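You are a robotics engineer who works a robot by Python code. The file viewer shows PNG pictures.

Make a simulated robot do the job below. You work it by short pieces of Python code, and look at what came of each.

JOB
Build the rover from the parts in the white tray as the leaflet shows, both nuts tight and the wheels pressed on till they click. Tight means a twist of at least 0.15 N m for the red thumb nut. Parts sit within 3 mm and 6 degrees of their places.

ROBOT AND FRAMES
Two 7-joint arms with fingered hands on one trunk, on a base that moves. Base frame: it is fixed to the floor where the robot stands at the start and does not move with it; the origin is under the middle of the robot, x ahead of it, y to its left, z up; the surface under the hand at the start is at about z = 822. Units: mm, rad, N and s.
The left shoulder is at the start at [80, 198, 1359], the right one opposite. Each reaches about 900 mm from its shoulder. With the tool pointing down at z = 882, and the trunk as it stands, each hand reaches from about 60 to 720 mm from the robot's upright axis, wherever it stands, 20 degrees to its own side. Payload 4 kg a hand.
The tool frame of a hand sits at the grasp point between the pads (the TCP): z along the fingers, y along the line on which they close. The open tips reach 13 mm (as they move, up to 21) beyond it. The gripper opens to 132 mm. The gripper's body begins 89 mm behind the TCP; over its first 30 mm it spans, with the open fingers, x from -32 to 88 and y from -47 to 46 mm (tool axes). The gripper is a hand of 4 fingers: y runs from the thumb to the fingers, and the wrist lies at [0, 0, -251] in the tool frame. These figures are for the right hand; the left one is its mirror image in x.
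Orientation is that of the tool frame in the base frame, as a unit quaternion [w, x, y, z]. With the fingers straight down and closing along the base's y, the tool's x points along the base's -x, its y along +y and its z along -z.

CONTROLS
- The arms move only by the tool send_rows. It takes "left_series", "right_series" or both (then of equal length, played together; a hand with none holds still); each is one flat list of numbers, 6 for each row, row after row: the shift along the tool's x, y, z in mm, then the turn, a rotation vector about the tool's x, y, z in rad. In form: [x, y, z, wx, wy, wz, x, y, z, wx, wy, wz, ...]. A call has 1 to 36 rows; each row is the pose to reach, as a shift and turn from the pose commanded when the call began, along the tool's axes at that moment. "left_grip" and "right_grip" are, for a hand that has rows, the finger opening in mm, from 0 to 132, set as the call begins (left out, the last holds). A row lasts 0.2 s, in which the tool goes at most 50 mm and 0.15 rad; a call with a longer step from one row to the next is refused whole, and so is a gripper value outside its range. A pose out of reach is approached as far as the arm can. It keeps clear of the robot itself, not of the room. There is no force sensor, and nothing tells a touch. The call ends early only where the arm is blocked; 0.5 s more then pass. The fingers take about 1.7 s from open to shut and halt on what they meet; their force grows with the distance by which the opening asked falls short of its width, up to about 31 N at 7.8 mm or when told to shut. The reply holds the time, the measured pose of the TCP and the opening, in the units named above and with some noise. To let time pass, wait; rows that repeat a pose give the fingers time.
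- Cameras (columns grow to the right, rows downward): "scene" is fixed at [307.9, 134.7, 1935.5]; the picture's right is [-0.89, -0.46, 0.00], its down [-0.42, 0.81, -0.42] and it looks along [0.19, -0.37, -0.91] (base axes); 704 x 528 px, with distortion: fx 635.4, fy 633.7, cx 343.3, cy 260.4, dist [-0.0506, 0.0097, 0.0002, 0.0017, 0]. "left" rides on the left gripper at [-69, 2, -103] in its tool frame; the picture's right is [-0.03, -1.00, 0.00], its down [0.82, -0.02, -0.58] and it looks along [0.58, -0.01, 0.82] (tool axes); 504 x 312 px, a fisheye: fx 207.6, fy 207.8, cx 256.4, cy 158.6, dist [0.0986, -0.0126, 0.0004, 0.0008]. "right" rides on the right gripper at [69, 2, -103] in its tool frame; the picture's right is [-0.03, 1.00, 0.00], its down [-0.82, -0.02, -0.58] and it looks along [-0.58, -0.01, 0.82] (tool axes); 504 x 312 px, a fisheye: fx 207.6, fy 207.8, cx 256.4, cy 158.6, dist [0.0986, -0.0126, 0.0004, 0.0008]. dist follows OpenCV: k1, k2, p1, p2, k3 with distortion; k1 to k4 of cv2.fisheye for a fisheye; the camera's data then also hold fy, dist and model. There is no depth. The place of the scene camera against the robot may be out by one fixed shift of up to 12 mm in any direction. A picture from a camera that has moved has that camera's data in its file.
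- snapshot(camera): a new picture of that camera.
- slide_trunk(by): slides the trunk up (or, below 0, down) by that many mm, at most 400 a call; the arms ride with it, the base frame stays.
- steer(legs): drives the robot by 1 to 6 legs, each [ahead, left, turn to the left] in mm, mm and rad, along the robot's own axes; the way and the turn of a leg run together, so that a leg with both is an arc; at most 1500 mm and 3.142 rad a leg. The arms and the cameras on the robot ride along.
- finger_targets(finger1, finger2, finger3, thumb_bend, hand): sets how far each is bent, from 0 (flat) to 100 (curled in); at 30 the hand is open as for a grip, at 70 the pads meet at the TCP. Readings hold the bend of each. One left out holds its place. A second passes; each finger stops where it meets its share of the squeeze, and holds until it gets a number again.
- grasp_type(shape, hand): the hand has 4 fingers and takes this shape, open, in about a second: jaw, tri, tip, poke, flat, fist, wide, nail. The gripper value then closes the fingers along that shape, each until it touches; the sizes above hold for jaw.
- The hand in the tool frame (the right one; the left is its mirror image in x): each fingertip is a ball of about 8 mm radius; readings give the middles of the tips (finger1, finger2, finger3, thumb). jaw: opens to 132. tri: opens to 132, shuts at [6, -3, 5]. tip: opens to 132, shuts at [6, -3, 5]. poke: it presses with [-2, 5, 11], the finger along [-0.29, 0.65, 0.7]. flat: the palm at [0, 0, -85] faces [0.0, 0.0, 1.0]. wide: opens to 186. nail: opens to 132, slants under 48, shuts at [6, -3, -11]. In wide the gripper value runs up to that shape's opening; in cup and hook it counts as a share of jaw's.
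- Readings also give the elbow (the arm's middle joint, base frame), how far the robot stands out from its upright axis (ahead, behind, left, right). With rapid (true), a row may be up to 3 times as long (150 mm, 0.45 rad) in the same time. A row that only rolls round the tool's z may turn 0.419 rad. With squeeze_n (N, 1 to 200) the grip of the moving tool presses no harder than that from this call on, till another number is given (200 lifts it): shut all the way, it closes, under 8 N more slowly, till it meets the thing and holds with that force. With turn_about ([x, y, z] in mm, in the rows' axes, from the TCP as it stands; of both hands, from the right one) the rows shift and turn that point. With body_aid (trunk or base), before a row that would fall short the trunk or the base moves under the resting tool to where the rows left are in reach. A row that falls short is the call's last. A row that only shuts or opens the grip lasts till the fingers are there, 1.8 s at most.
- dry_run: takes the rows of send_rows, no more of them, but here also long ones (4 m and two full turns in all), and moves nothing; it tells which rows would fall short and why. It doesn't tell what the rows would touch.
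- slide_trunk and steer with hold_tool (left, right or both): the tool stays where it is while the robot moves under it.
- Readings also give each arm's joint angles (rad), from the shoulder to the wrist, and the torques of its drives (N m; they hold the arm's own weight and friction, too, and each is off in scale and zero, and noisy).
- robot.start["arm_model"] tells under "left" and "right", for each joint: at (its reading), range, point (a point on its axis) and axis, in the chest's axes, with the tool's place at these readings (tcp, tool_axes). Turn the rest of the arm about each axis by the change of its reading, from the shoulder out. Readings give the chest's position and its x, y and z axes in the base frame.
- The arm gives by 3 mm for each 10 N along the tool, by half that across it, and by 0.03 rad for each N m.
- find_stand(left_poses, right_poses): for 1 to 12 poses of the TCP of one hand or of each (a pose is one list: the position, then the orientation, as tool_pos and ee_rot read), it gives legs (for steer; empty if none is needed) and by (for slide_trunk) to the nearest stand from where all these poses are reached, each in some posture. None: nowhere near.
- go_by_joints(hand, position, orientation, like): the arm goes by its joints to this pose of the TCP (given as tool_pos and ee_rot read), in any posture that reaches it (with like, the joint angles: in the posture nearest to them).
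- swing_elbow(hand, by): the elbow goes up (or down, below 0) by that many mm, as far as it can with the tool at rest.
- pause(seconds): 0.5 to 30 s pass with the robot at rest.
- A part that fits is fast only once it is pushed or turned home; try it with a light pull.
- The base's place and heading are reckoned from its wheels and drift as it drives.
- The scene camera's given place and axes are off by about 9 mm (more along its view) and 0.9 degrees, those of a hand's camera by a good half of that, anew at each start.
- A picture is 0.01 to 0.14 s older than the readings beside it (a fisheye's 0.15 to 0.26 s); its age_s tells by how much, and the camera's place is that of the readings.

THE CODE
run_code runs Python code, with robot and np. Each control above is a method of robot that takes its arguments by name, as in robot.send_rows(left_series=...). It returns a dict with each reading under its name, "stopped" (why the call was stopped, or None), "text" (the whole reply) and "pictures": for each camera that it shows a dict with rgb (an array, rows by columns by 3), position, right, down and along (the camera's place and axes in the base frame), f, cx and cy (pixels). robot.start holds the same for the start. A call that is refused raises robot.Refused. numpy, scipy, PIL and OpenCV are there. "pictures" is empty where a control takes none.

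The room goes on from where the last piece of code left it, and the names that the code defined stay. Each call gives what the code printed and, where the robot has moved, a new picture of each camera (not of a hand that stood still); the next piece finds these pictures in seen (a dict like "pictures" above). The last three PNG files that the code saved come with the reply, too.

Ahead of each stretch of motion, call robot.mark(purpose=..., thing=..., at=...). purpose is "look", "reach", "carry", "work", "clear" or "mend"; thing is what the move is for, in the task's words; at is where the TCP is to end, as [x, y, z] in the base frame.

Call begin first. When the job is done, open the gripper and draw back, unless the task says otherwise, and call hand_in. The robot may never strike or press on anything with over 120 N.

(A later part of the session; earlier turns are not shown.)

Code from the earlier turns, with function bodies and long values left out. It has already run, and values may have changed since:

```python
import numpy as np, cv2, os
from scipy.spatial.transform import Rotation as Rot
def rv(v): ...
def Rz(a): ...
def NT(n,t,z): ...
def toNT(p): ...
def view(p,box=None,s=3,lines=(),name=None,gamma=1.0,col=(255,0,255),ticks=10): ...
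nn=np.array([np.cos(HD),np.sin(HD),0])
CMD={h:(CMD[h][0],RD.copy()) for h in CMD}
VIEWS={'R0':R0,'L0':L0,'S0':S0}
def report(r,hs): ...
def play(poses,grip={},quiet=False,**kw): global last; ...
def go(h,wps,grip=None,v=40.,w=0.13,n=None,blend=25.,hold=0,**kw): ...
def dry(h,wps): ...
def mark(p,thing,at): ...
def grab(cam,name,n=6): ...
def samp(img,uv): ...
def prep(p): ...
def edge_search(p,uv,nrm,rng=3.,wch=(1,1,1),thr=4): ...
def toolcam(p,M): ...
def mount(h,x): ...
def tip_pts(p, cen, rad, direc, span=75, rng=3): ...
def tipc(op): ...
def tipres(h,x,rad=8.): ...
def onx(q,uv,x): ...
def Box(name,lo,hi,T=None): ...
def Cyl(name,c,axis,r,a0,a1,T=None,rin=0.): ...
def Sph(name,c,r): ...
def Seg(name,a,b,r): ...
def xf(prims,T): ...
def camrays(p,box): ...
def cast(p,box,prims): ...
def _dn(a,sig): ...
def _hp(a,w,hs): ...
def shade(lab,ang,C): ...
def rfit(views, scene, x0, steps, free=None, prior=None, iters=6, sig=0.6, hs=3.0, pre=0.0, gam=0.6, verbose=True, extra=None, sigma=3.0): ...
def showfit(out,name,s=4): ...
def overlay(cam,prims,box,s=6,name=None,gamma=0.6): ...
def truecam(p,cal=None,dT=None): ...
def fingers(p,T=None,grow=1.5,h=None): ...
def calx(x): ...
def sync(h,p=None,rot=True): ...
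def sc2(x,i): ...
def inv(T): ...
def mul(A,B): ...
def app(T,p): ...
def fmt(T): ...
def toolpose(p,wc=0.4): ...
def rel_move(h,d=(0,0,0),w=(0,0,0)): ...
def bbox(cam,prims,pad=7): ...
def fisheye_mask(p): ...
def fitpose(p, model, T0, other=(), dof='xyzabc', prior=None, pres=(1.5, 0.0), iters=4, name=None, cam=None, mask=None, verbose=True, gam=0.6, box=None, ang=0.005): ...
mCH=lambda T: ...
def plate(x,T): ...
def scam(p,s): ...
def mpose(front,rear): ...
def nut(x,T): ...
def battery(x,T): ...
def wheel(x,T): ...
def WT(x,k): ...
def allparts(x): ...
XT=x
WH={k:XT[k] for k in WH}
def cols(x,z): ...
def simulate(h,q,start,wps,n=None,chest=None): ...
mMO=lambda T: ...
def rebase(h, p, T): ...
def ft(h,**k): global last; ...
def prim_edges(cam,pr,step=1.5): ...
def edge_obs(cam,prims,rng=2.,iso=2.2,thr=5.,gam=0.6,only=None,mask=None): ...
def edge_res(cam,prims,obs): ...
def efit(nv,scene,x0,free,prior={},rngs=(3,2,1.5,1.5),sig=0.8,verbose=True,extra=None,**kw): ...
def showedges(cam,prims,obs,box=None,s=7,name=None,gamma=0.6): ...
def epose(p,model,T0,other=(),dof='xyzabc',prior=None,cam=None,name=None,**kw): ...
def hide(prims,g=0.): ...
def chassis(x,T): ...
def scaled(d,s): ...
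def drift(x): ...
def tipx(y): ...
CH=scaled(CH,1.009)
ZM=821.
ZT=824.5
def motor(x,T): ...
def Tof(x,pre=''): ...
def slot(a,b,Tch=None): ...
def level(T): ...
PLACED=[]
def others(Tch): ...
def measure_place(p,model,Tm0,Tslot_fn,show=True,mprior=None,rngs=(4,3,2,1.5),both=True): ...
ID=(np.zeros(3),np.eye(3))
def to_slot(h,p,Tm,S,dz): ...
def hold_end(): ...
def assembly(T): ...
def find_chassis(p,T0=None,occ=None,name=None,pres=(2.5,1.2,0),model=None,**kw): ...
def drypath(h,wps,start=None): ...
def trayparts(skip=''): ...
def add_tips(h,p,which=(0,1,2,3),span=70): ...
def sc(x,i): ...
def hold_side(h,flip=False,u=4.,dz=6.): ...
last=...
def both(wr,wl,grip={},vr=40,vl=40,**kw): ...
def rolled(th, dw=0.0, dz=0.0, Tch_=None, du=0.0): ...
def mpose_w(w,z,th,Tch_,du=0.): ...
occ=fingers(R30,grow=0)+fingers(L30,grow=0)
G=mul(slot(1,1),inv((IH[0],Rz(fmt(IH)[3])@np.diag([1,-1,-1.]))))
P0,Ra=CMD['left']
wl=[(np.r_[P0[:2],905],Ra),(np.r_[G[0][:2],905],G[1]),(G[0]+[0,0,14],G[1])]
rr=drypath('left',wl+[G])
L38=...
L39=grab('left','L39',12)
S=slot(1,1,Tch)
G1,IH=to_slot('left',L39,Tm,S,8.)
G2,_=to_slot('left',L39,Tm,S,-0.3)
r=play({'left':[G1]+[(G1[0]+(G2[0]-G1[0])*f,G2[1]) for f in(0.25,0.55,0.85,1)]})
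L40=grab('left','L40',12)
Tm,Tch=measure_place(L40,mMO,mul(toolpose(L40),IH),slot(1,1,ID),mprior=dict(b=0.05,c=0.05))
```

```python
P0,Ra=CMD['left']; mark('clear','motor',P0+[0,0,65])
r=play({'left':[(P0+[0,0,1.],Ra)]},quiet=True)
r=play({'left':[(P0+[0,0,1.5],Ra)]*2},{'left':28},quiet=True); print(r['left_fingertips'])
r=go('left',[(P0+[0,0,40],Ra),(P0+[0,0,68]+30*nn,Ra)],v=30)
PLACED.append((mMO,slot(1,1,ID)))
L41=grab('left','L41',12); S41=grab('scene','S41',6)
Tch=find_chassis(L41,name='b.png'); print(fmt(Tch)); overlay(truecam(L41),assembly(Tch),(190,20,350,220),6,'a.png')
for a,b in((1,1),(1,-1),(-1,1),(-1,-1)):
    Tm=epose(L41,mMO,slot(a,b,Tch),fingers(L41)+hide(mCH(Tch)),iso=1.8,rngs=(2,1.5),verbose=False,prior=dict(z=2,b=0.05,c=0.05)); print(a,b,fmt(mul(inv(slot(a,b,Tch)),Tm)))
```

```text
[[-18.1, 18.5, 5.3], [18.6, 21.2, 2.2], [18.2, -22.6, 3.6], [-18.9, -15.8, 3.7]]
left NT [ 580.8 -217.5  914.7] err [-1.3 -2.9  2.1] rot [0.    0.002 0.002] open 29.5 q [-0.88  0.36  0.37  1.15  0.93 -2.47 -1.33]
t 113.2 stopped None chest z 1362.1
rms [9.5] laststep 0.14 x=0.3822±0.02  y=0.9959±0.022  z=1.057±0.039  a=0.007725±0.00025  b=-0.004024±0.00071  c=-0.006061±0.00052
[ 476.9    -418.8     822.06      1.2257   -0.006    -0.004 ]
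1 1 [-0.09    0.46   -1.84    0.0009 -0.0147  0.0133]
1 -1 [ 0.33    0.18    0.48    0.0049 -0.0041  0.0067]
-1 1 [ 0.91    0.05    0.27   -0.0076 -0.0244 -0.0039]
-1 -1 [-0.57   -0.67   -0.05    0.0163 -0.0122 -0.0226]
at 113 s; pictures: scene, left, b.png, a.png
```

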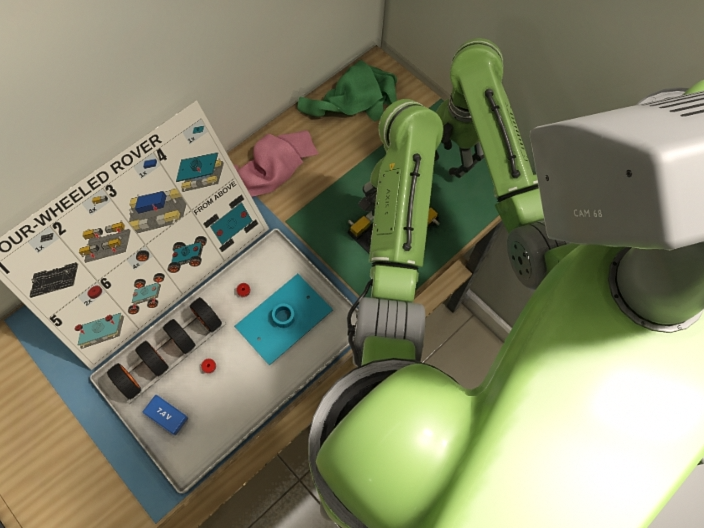

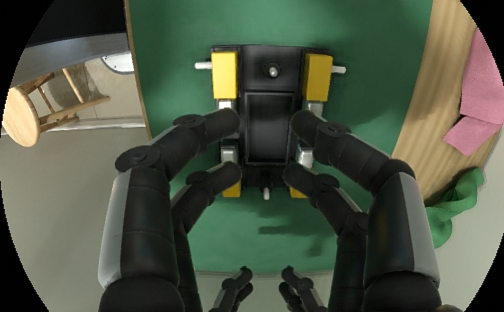

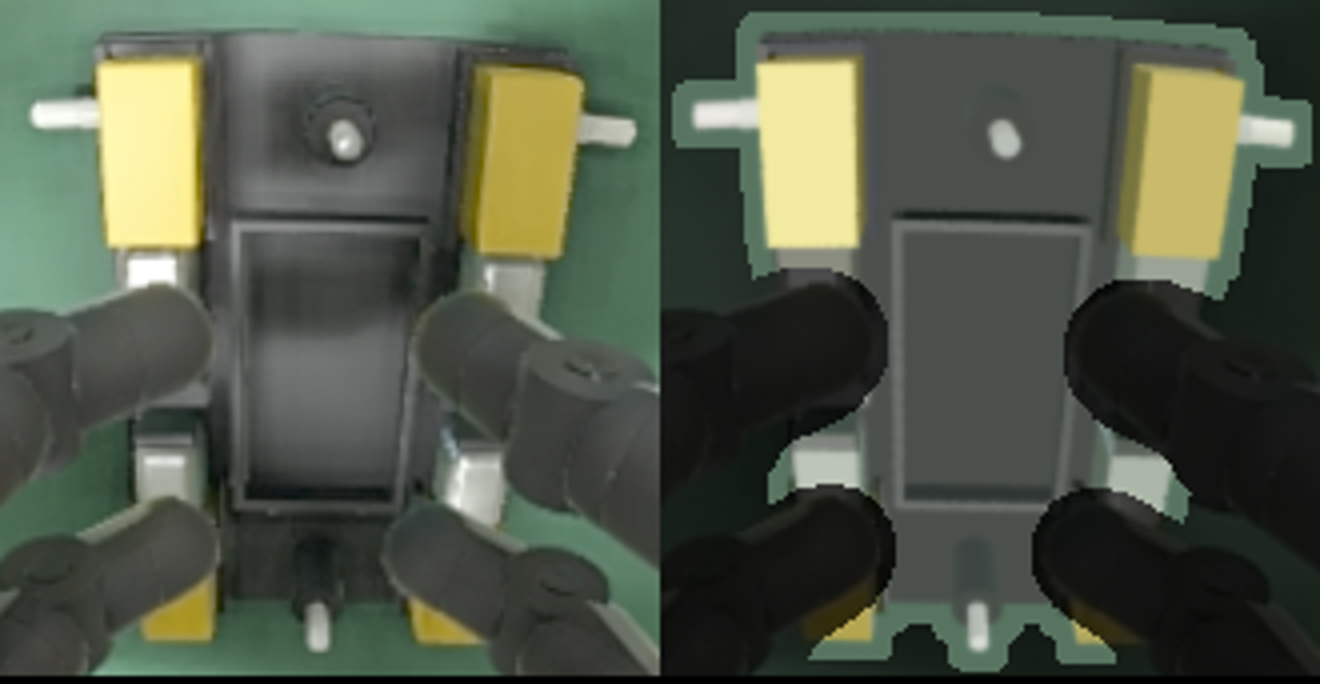

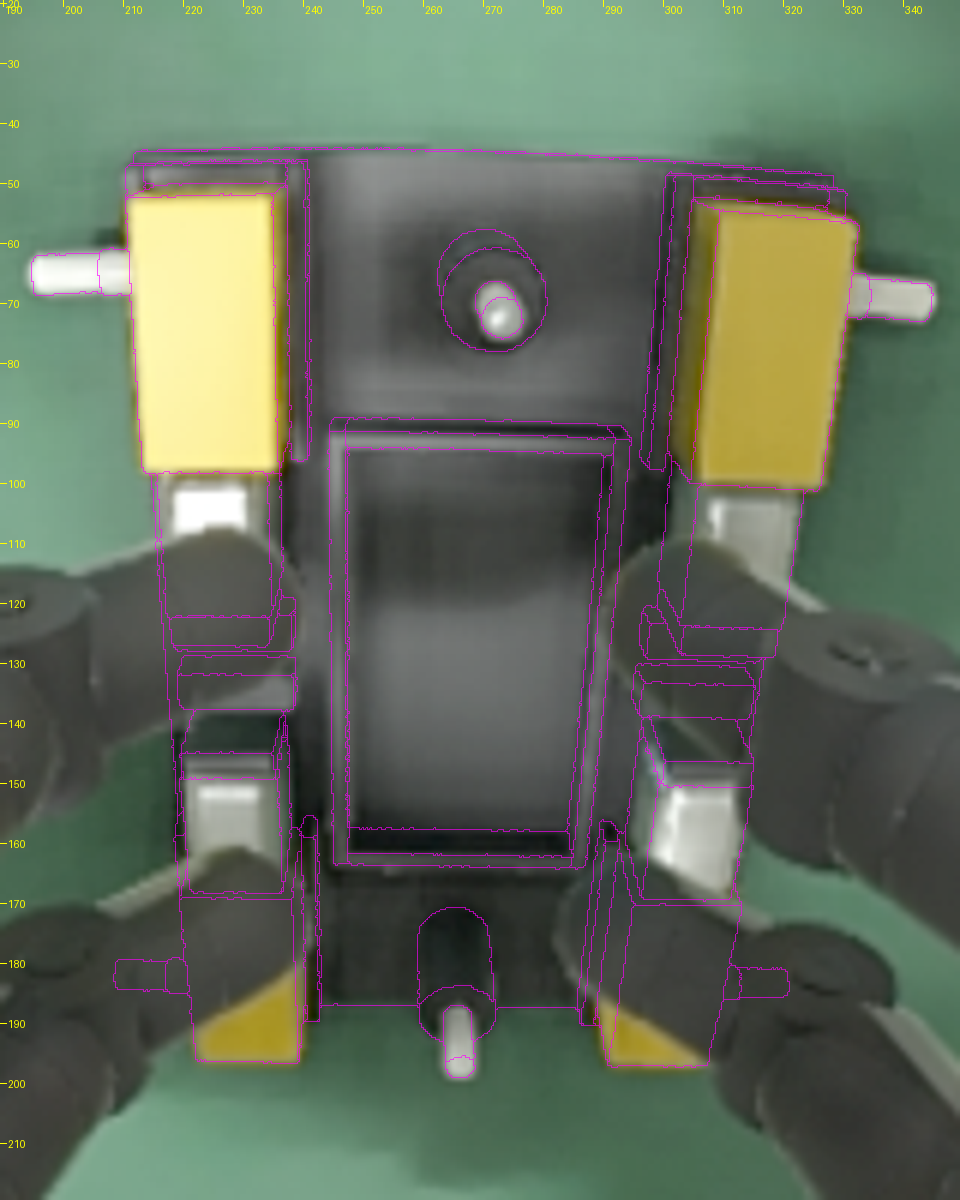

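```python
TC=(np.array([477.6,-418.9,ZM]),Rz(1.223))
BA=dict(al=35.,aw=18.7,ah=18.)
mBA=lambda T:battery(BA,T)
TB=(np.array([XT['Ex'],XT['Ey'],ZT]),Rz(XT['Ea']))
Rb=np.stack([[0,-1,0],[-1,0,0],[0,0,-1.]],1)   # battery axes in the tool
HB=(np.array([0,0,5+14.]),Rb)
GE=mul(TB,inv(HB)); print(toNT(GE[0]),toNT(GE[1][:,0]).round(2))
hov=(GE[0]+[0,0,62]-6*nn,GE[1]); rr=drypath('left',[hov,GE])
if 'every row' in rr['text']:
    mark('reach','battery',GE[0])
    r=go('left',hov,grip=76); print(r['left_fingertips'])
    L42=grab('left','L42',12); cam=truecam(L42)
    overlay(cam,mBA(TB)+sum([wheel(WH,WT(XT,k)) for k in('W1','W2','W3')],[]),(170,0,480,230),5,'a.png',gamma=0.9)
```

```text
[597.69807728 316.596712   843.5       ] [ 0.23 -0.97  0.  ]
17 every row is in reach
left NT [592.1 315.8 906.5] err [ 0.4 -0.8  1. ] rot [-0.001  0.001 -0.004] open 75.1 q [ 0.45 -0.17  0.57  1.61  1.16 -2.71 -2.19]
t 116.9 stopped None chest z 1366.0
[[-18.3, 45.4, 4.2], [18.0, 45.7, 5.3], [18.4, -46.1, 4.8], [-18.9, -46.1, 5.0]]
at 117 s; pictures: scene, left, a.png
```

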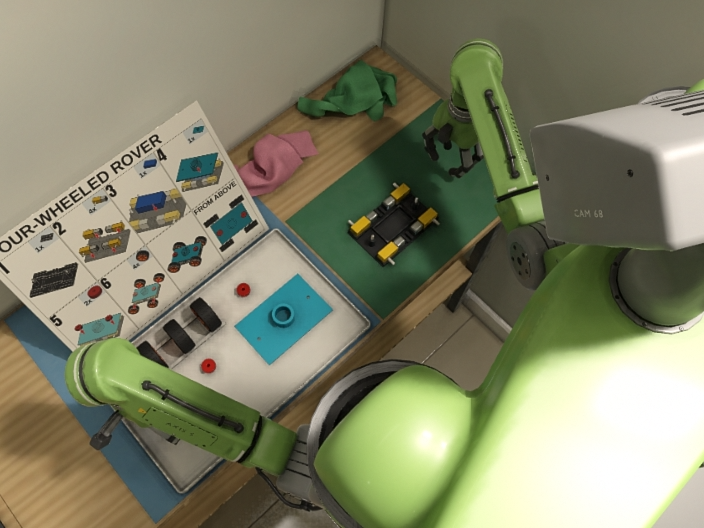

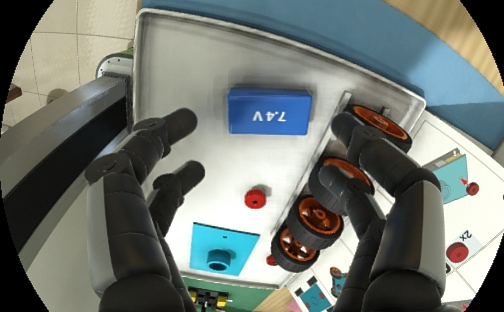

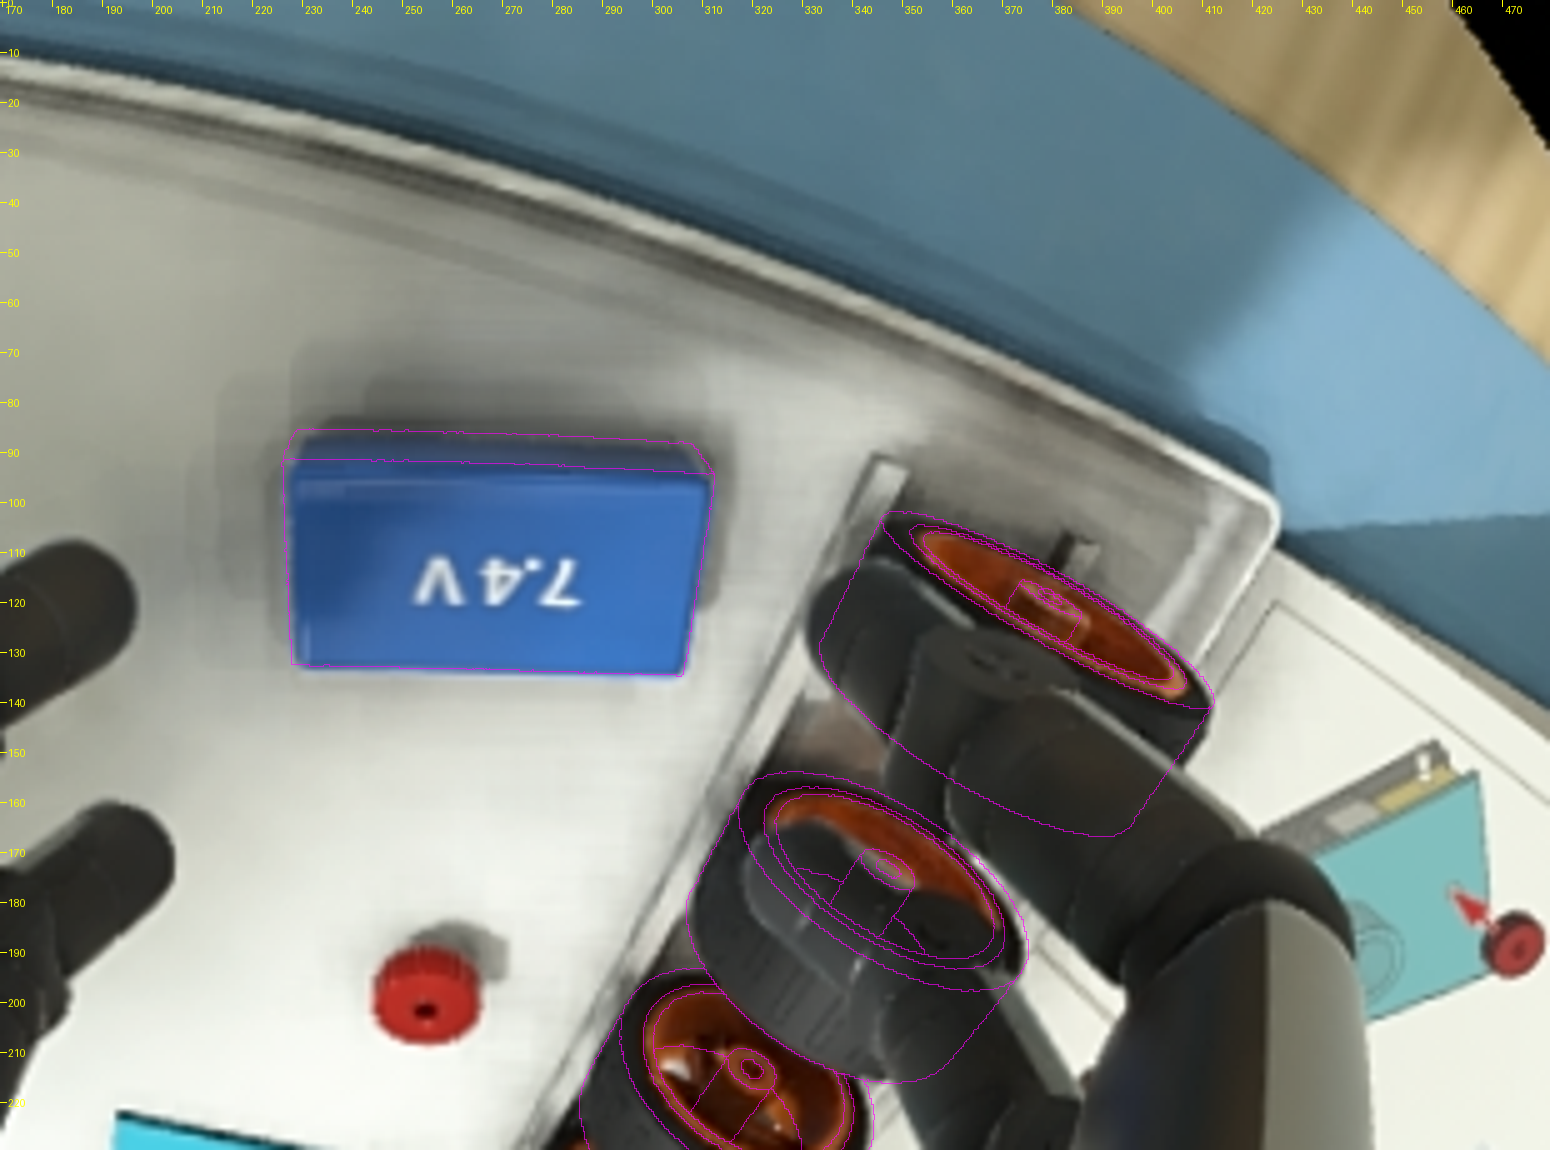

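```python
p=VIEWS['L42']
occ=fingers(p)+sum([hide(wheel(WH,WT(XT,k)),0.5) for k in (1,2,3,4)],[])
print(fmt(TB))
TB2=epose(p,mBA,TB,occ,dof='xya',rngs=(4,3,2,1.5),name='a.png')
print(fmt(TB2))
TB3=fitpose(p,mBA,TB2,occ,dof='xya',name='b.png')
print(fmt(TB3))
print(list(VIEWS.keys()))
view(p,(0,0,504,312),3,name='c.png')
```

```text
Traceback (most recent call last):
  File "code78", line 2, in <module>
    occ=fingers(p)+sum([hide(wheel(WH,WT(XT,k)),0.5) for k in (1,2,3,4)],[])
                                      ~~^^^^^^
  File "code24", line 13, in WT
    def WT(x,k): return (np.array([x[k+'x'],x[k+'y'],x['Wz']]),Rz(x['Wa'])@_AXR[1])
                                     ~^~~~
TypeError: unsupported operand type(s) for +: 'int' and 'str'
at 117 s; pictures: none, as the robot has not moved
```

```python
p=VIEWS['L42']
occ=fingers(p)+sum([hide(wheel(WH,WT(XT,'W%d'%k)),0.5) for k in (1,2,3,4)],[])
print(fmt(TB))
TB2=epose(p,mBA,TB,occ,dof='xya',rngs=(4,3,2,1.5),name='a.png')
print(fmt(TB2))
TB3=fitpose(p,mBA,TB2,occ,dof='xya',name='b.png')
print(fmt(TB3))
print(list(VIEWS.keys()))
view(p,(0,0,504,312),3,name='c.png')
```

```text
[668.57   102.42   824.5     -0.1017   0.       0.    ]
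edge rms [(172, 0.5)] x=0.4088±0.19  y=-0.9035±0.099  a=-0.005746±0.0051
[668.89   101.48   824.5     -0.1075   0.       0.    ]
rms [11.8] laststep 0.14 x=0.2974±0.041  y=0.3376±0.035  a=0.005827±0.0015
[669.22   101.79   824.5     -0.1016   0.       0.    ]
['R0', 'L0', 'S0', 'R0tip', 'R1', 'R2', 'R3', 'R4', 'R5', 'S5', 'R6', 'L6', 'S6', 'R7', 'R8', 'R9', 'R10', 'R11', 'R12', 'R13', 'L14', 'L15', 'L16', 'R16', 'R17', 'L17', 'R18', 'L18', 'R19', 'R20', 'L20', 'R21', 'R22', 'R23', 'S23', 'L23', 'R24', 'R25', 'R26', 'L27', 'L28', 'L29', 'R29', 'R30', 'L30', 'R31', 'R32', 'R33', 'R34', 'L35', 'R36', 'L36', 'L37', 'L38', 'L39', 'L40', 'L41', 'S41', 'L42']
at 117 s; pictures: a.png, b.png, c.png
```

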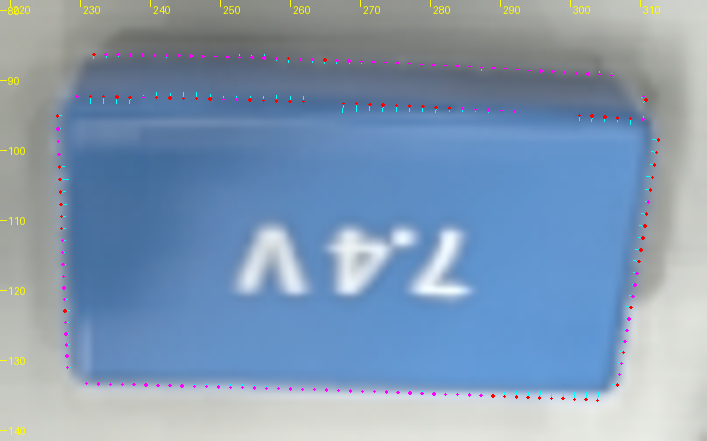

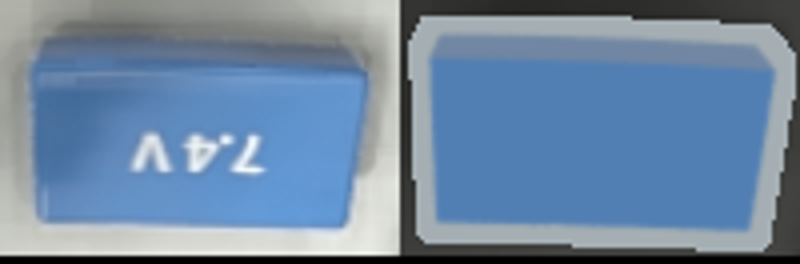

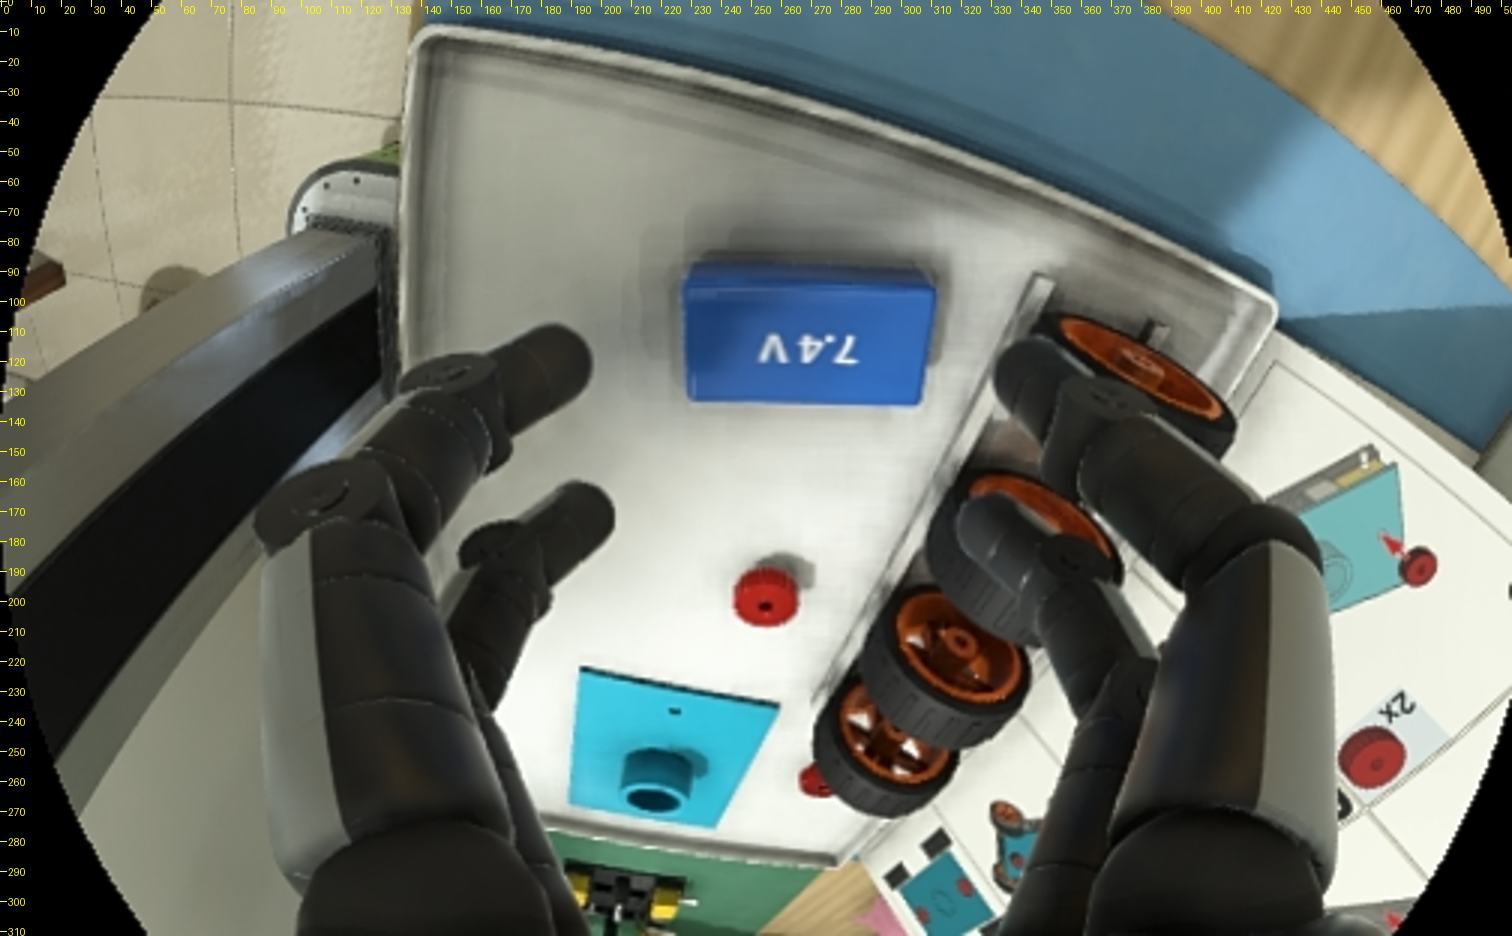

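```python
TBm=((TB2[0]+TB3[0])/2,TB3[1])
def finger_pts(op,T,n=6):
    y=op/2+8; out=[]
    for x in(18,-18):
        for sg in(1,-1):
            t=np.array([x,sg*y,5.]); dj=np.array([x,sg*np.interp(y,[8,33,74],[26,45,69]),np.interp(y,[8,33,74],[-9,-13.5,-17])]); mj=np.array([x,sg*np.interp(y,[8,33,74],[47,53,56]),np.interp(y,[8,33,74],[-37,-45,-49])])
            for s in np.linspace(0,1,n): out.append((app(T,t+(dj-t)*s),8.3+0.7*s))
            for s in np.linspace(0,1,n): out.append((app(T,dj+(mj-dj)*s),9.5+1.0*s))
    return out
def d_cyl(P,T,r,z0,z1):
    q=T[1].T@(P-T[0]); a=np.hypot(q[0],q[1])-r; b=max(z0-q[2],q[2]-z1)
    return np.hypot(max(a,0),max(b,0)) if max(a,b)>0 else max(a,b)
W1=WT(XT,'W1')
W1f=epose(p,lambda T:wheel(WH,T),W1,fingers(p)+hide(wheel(WH,WT(XT,'W2')),0.5),dof='xyz',prior=dict(x=1.5,y=1.5,z=1.5),rngs=(3,2,1.5),name='a.png')
print(toNT(W1[0]),toNT(W1f[0]))
G=mul(TBm,inv(HB))
print(toNT(G[0]),G[1])
for op,sh in((76,0),(76,2),(74,1),(78,3),(66,0)):
    res=[]
    for dz in (40,30,20,10,0):
        T=(G[0]+[0,0,dz]+G[1]@[0,sh,0],G[1])
        res.append([round(min(d_cyl(P,W,WH['wr'],-12.5,12.5)-r for P,r in finger_pts(op,T)),1) for W in(W1f,WT(XT,'W2'))])
    print(op,sh,res)
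print(toNT(G[1][:,1]*100)-toNT(np.zeros(3)))
print(last['left_fingertips'])
```

```text
edge rms [(38, 0.41)] x=0.3949±0.88  y=0.1426±0.84  z=-1.42±0.25
[686.7826069  331.89012907 856.28779271] [686.91140501 330.46839035 856.68273804]
[598.41154978 316.01027043 843.5       ] [[-0.10145116 -0.99484052  0.        ]
 [-0.99484052  0.10145116  0.        ]
 [ 0.          0.         -1.        ]]
76 0 [[np.float64(7.8), np.float64(19.4)], [np.float64(4.5), np.float64(17.8)], [np.float64(1.2), np.float64(17.1)], [np.float64(-1.3), np.float64(16.6)], [np.float64(-1.9), np.float64(16.4)]]
76 2 [[np.float64(9.5), np.float64(19.9)], [np.float64(6.1), np.float64(18.1)], [np.float64(2.7), np.float64(17.2)], [np.float64(-0.0), np.float64(16.4)], [np.float64(-0.9), np.float64(16.1)]]
74 1 [[np.float64(9.5), np.float64(19.9)], [np.float64(6.0), np.float64(18.1)], [np.float64(2.3), np.float64(17.2)], [np.float64(-0.3), np.float64(16.5)], [np.float64(-1.2), np.float64(16.1)]]
78 3 [[np.float64(9.5), np.float64(19.9)], [np.float64(6.2), np.float64(18.1)], [np.float64(3.0), np.float64(17.2)], [np.float64(0.3), np.float64(16.4)], [np.float64(-0.6), np.float64(16.0)]]
66 0 [[np.float64(12.0), np.float64(20.8)], [np.float64(7.8), np.float64(18.7)], [np.float64(3.3), np.float64(17.5)], [np.float64(0.5), np.float64(16.4)], [np.float64(-0.7), np.float64(16.0)]]
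[-97.28677836 -23.1361785    0.        ]
[[-18.3, 45.4, 4.2], [18.0, 45.7, 5.3], [18.4, -46.1, 4.8], [-18.9, -46.1, 5.0]]
at 117 s; pictures: a.png
```

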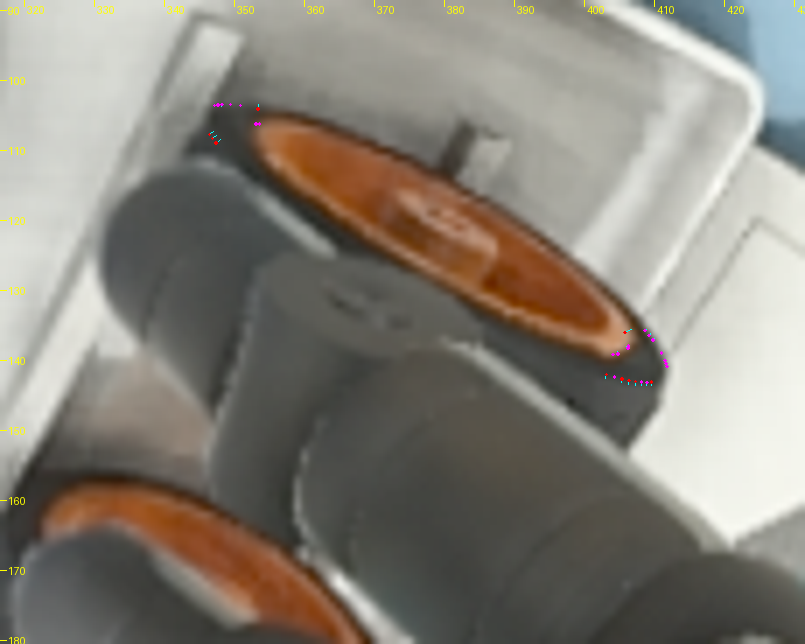

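```python
for op,sh in((90,8),(96,11),(100,13)):
    res=[]
    for dz in (40,30,20,10,0):
        T=(G[0]+[0,0,dz]+G[1]@[0,sh,0],G[1])
        res.append(round(float(min(d_cyl(P,W,WH['wr'],-12.5,12.5)-r for P,r in finger_pts(op,T) for W in (W1f,W1))),1))
    print(op,sh,res)
Gs=(G[0]+G[1]@[0,10.5,0],G[1])
C=rebase('left',p,Gs); print(toNT(C[0]),toNT(CMD['left'][0]))
mark('reach','battery',C[0])
go('left',[(C[0]+[0,0,35],C[1]),(C[0]+[0,0,16],C[1])],grip=96,v=14)
q=grab('left','L43')
overlay(truecam(q),mBA(TBm)+wheel(WH,W1f)+fingers(q,grow=0),(150,70,420,220),5,name='a.png')
view(q,(150,70,420,220),5,name='b.png',gamma=0.6)
```

```text
90 8 [8.6, 5.6, 3.7, 1.4, 0.4]
96 11 [8.6, 5.6, 4.2, 2.5, 1.3]
100 13 [8.6, 5.6, 4.3, 3.2, 1.9]
[587.81813121 313.93290509 842.58109179] [591.69807728 316.596712   905.5       ]
left NT [588.9 313.  858.7] err [ 1.1 -0.9  0.1] rot [0.004 0.001 0.004] open 93.4 q [ 0.44 -0.12  0.37  1.65  0.94 -2.44 -2.4 ]
t 118.4 stopped None chest z 1366.0
at 118 s; pictures: scene, left, a.png, b.png
```

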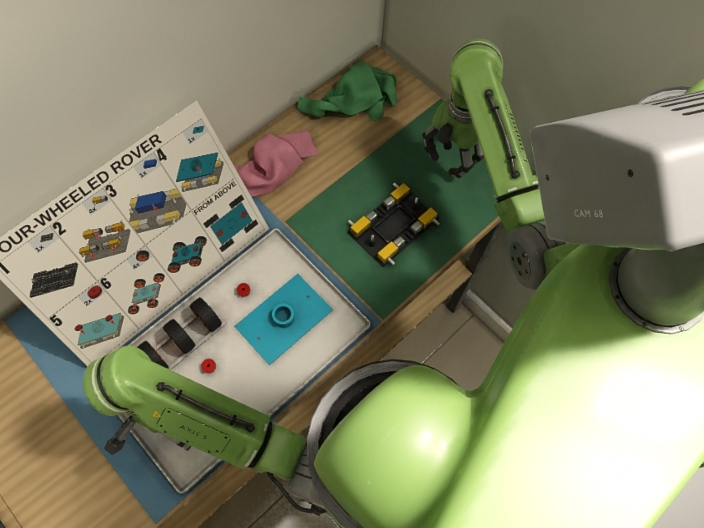

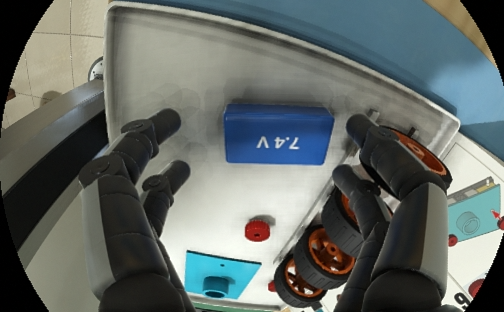

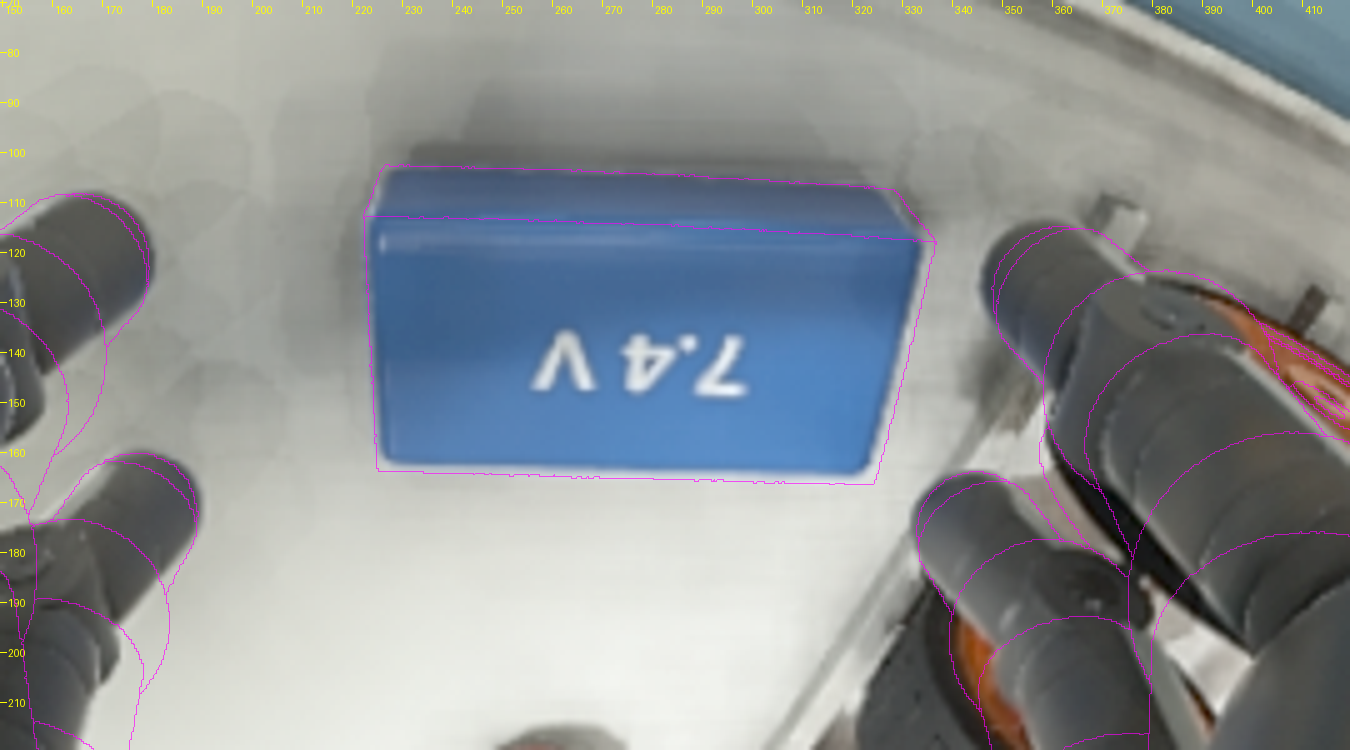

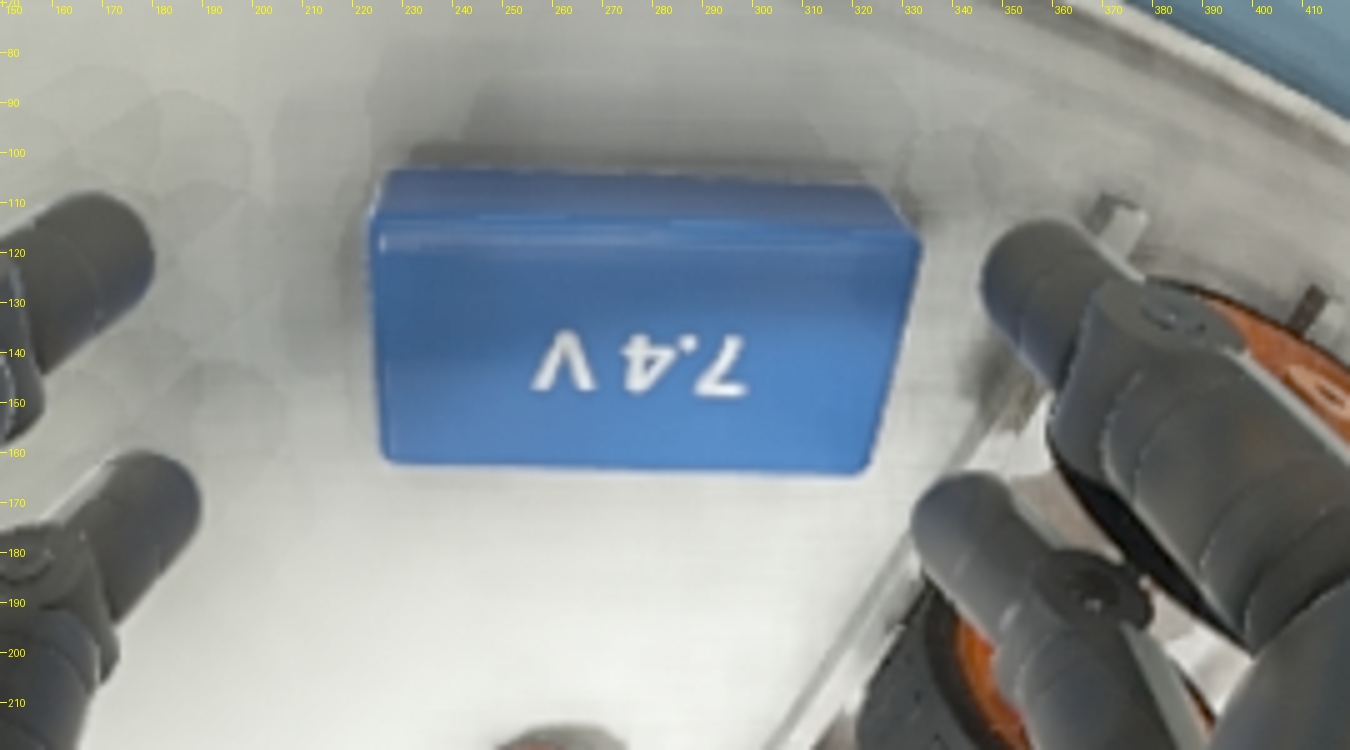

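```python
q=VIEWS['L43']
B2=dict(BA,al=34.3,aw=18.0,ah=17.6)
for mm in(mBA,lambda T:battery(B2,T)):
    Tq=epose(q,mm,TBm,fingers(q),dof='xya',rngs=(4,3,2,1.5),name='a.png')
    print(fmt(Tq), 'in hand', mul(inv(toolpose(q)),Tq)[0], Rot.from_matrix(mul(inv(toolpose(q)),Tq)[1]@HB[1].T).as_rotvec())
    Tq=epose(q,mm,TBm,fingers(q),dof='xyza',rngs=(4,3,2,1.5),name='a.png')
    print(fmt(Tq), 'in hand', mul(inv(toolpose(q)),Tq)[0])
print(last['left_fingertips'])
```

```text
edge rms [(121, 0.37)] x=0.5531±0.12  y=-0.2001±0.09  a=0.006208±0.0041
[669.58   101.38   824.5     -0.0954   0.       0.    ] in hand [  0.21876318 -10.09591073  34.09200761] [-0.00069006  0.00565226  0.00079735]
edge rms [(172, 0.4)] x=0.1832±0.12  y=-1.637±0.16  z=-4.038±0.29  a=0.006527±0.0036
[669.07    99.99   820.46    -0.0951   0.       0.    ] in hand [ 1.67580047 -9.71318259 38.12199354]
edge rms [(169, 0.23)] x=-0.3401±0.099  y=0.4344±0.071  a=0.005858±0.0034
[668.76   102.1    824.5     -0.0958   0.       0.    ] in hand [-0.42193729 -9.20719738 34.09501361] [-0.00068907  0.00565239  0.00114762]
edge rms [(170, 0.2)] x=-0.2768±0.093  y=0.1875±0.14  z=-0.4715±0.24  a=0.004744±0.0034
[668.79   101.85   824.03    -0.0969   0.       0.    ] in hand [-0.17198226 -9.26837917 34.56519531]
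[[-18.1, 56.8, 4.7], [17.7, 56.6, 4.5], [18.6, -55.9, 4.8], [-18.4, -56.6, 4.3]]
at 118 s; pictures: a.png
```

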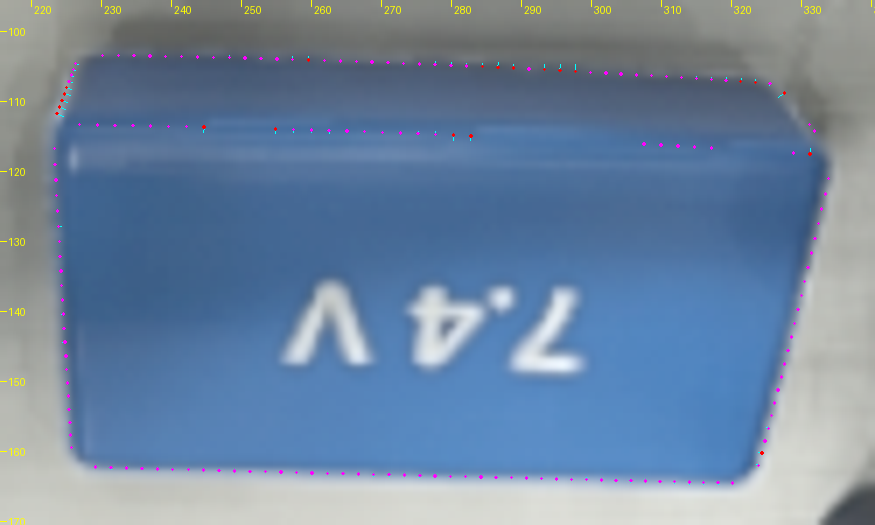

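```python
BA=B2; mBA=lambda T:battery(BA,T)
C=rel_move('left',(-0.3,1.3,15.3),(0,0,0.001))
go('left',C,v=8)
go('left',rel_move('left',(0,-6,0)),grip=0,n=7,hold=2,squeeze_n=16)
q=grab('left','L44'); print(last['left_fingertips'],last['left_bend'])
Tq=epose(q,mBA,mul(toolpose(q),(np.array([0,-2,19.]),HB[1])),fingers(q,grow=0.5),dof='xyza',rngs=(6,4,3,2,1.5),name='a.png')
print(fmt(Tq), 'in hand', mul(inv(toolpose(q)),Tq)[0], Rot.from_matrix(mul(inv(toolpose(q)),Tq)[1]@HB[1].T).as_rotvec())
view(q,(150,70,420,220),5,name='b.png',gamma=0.6)
```

```text
left NT [585.8 314.7 844.1] err [-0.7  0.8  0.8] rot [0.004 0.001 0.005] open 93.4 q [ 0.44 -0.11  0.33  1.64  0.88 -2.36 -2.46]
t 119.5 stopped None chest z 1366.0
left NT [592.  314.4 844.6] err [-0.3 -1.   1.3] rot [ 0.006 -0.     0.005] open 65.6 q [ 0.44 -0.09  0.33  1.62  0.87 -2.36 -2.46]
t 121.7 stopped None chest z 1366.0
[[-18.5, 37.0, 4.9], [17.2, 39.0, 4.3], [17.6, -41.0, 5.1], [-18.8, -43.2, 5.3]] [53.0, 52.0, 50.0, 49.0]
edge rms [(140, 0.34)] x=-0.6891±0.17  y=0.7767±0.18  z=2.221±0.29  a=-0.05457±0.0037
[664.75   103.38   827.31    -0.1488  -0.0014   0.0067] in hand [-0.77670361 -1.31088133 16.77916635] [0.        0.        0.0545691]
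at 122 s; pictures: scene, left, a.png, b.png
```

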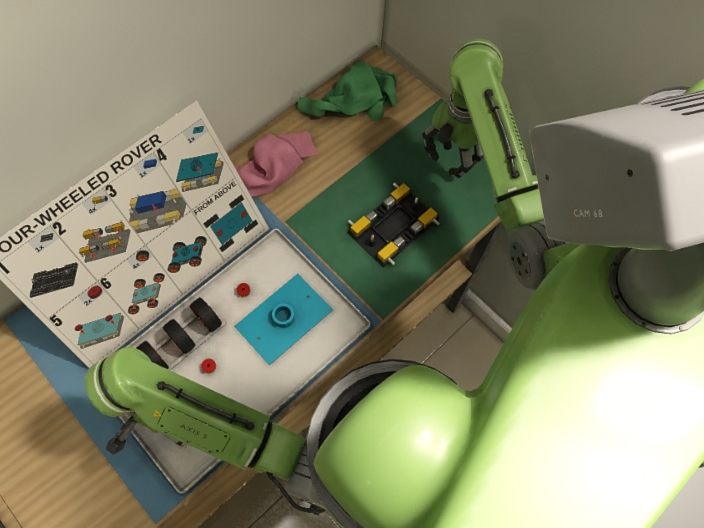

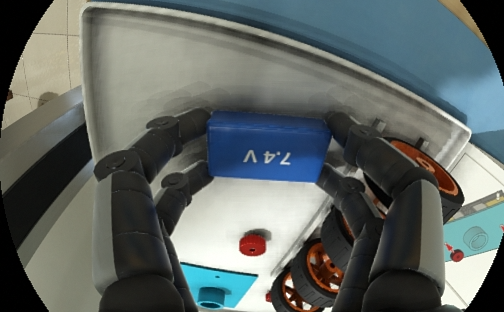

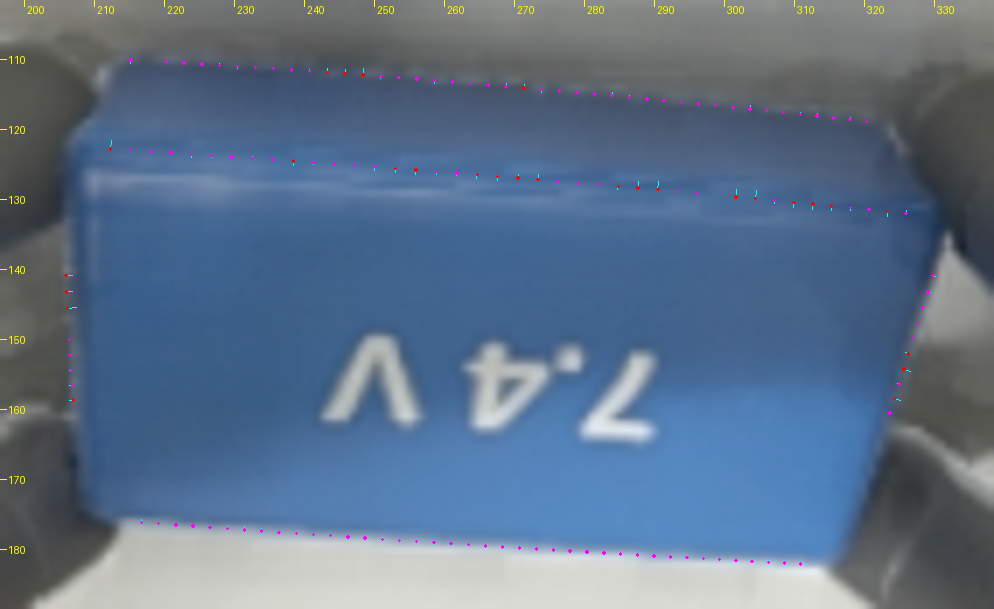

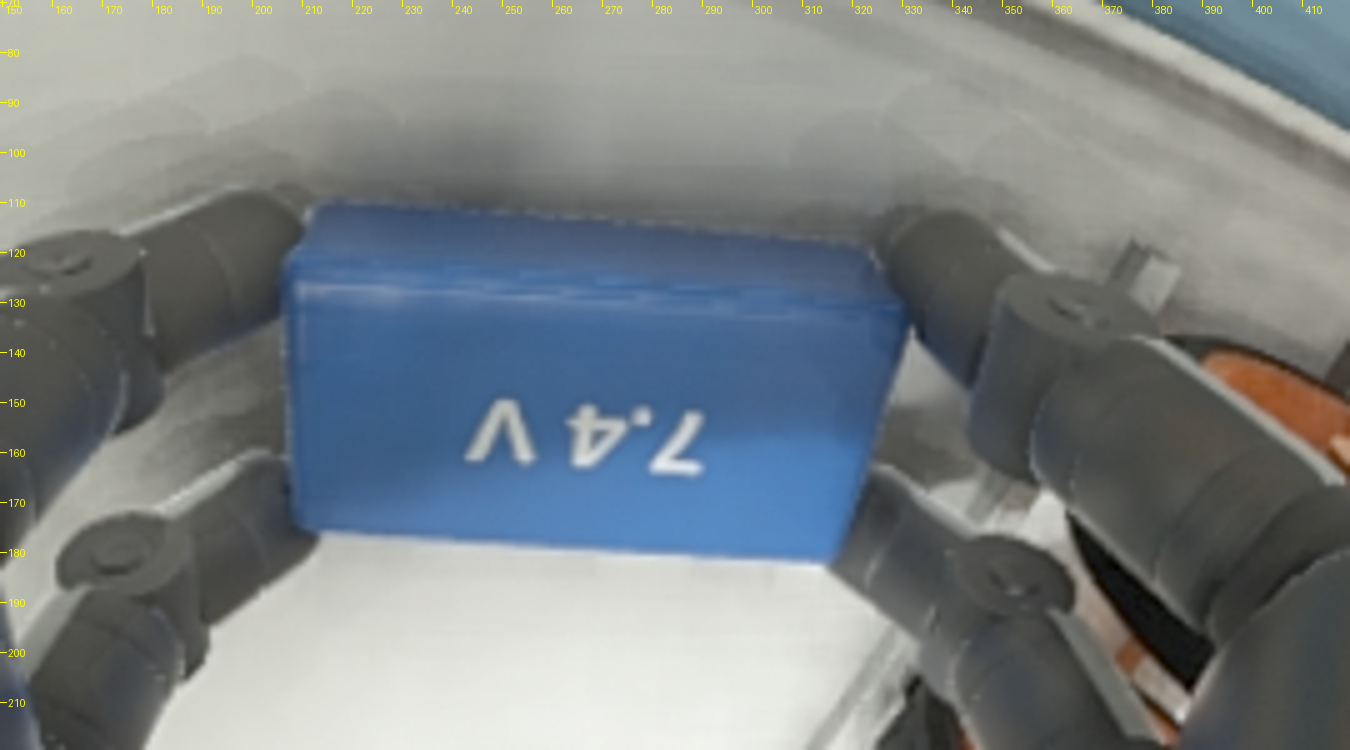

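```python
IH=mul(inv(toolpose(q)),Tq)
cands=[]
for a in(0,np.pi):
    S=mul(TC,(np.array([0,0,CH['T']]),Rz(a)))
    T=mul(S,inv(IH)); cands.append((T[1][:,0]@nn,a,T)); 
_,aB,Tt=max(cands,key=lambda c:c[0]); SB=(np.array([0,0,CH['T']]),Rz(aB))
print(aB,toNT(Tt[0]),Tt[1].round(3))
P0,R0=CMD['left']
wps=[(P0+[0,0,22]-3*nn,R0),(NT(584,290,925),R0@rv([0,0,-0.05])),(NT(589,-190,925),Tt[1]),(Tt[0]+[0,0,48],Tt[1])]
drypath('left',wps)
```

```text
0 [ 589.62729385 -239.8097674   841.77916635] [[ 0.957 -0.289  0.   ]
 [-0.289 -0.957 -0.   ]
 [-0.     0.    -1.   ]]
18 every row is in reach
at 122 s; pictures: scene
```

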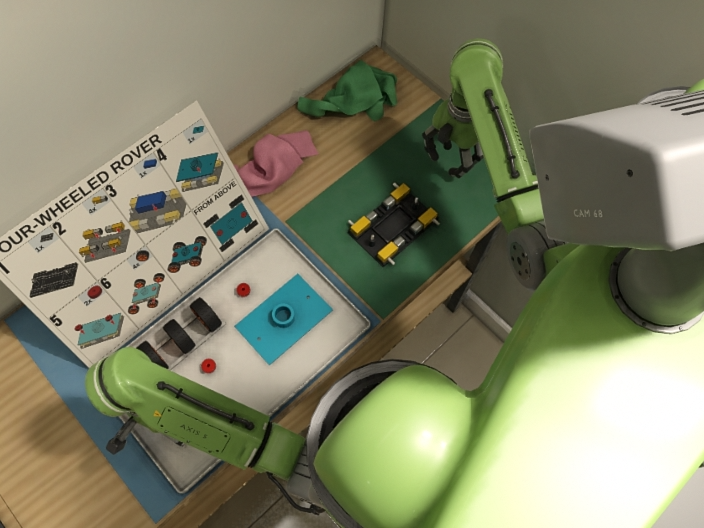

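```python
mark('carry','battery',Tt[0])
wps=[(P0+[0,0,22]-3*nn,R0),(NT(584,290,925),R0@rv([0,0,-0.05])),(NT(589,-200,920),Tt[1]),(Tt[0]+[0,0,58],Tt[1]),(Tt[0]+[0,0,30],Tt[1])]
go('left',wps,v=38)
q=grab('left','L45'); print(last['left_fingertips'])
Tm,Tch=measure_place(q,mBA,mul(toolpose(q),IH),SB,mprior=dict(b=0.03,c=0.03,z=2))
ih=mul(inv(toolpose(q)),Tm); print(ih[0],Rot.from_matrix(ih[1]@HB[1].T).as_rotvec())
view(q,(120,40,420,240),5,name='b.png',gamma=0.5)
```

```text
left NT [ 588.8 -242.8  871.7] err [-0.8 -3.  -0.1] rot [ 0.002 -0.     0.   ] open 65.5 q [-0.88  0.29  0.74  0.56  0.63 -1.94 -0.01]
t 126.2 stopped None chest z 1368.3
[[-18.5, 37.0, 4.9], [18.3, 37.8, 5.0], [17.6, -41.0, 5.1], [-18.8, -43.2, 5.3]]
edge chassis [ 478.37   -419.65    819.83      1.231    -0.0005    0.0001] part in slot [-0.93    3.59   31.68   -0.0168 -0.0075  0.0364]
render chassis [ 478.3    -419.5     819.92      1.2289    0.0004    0.0002] part in slot [-1.07    3.48   31.59   -0.0147 -0.0083  0.0363]
[-1.77110216 -1.60847107 16.01008748] [ 0.0067164  -0.03494216  0.06403715]
at 126 s; pictures: scene, left, a.png, b.png
```

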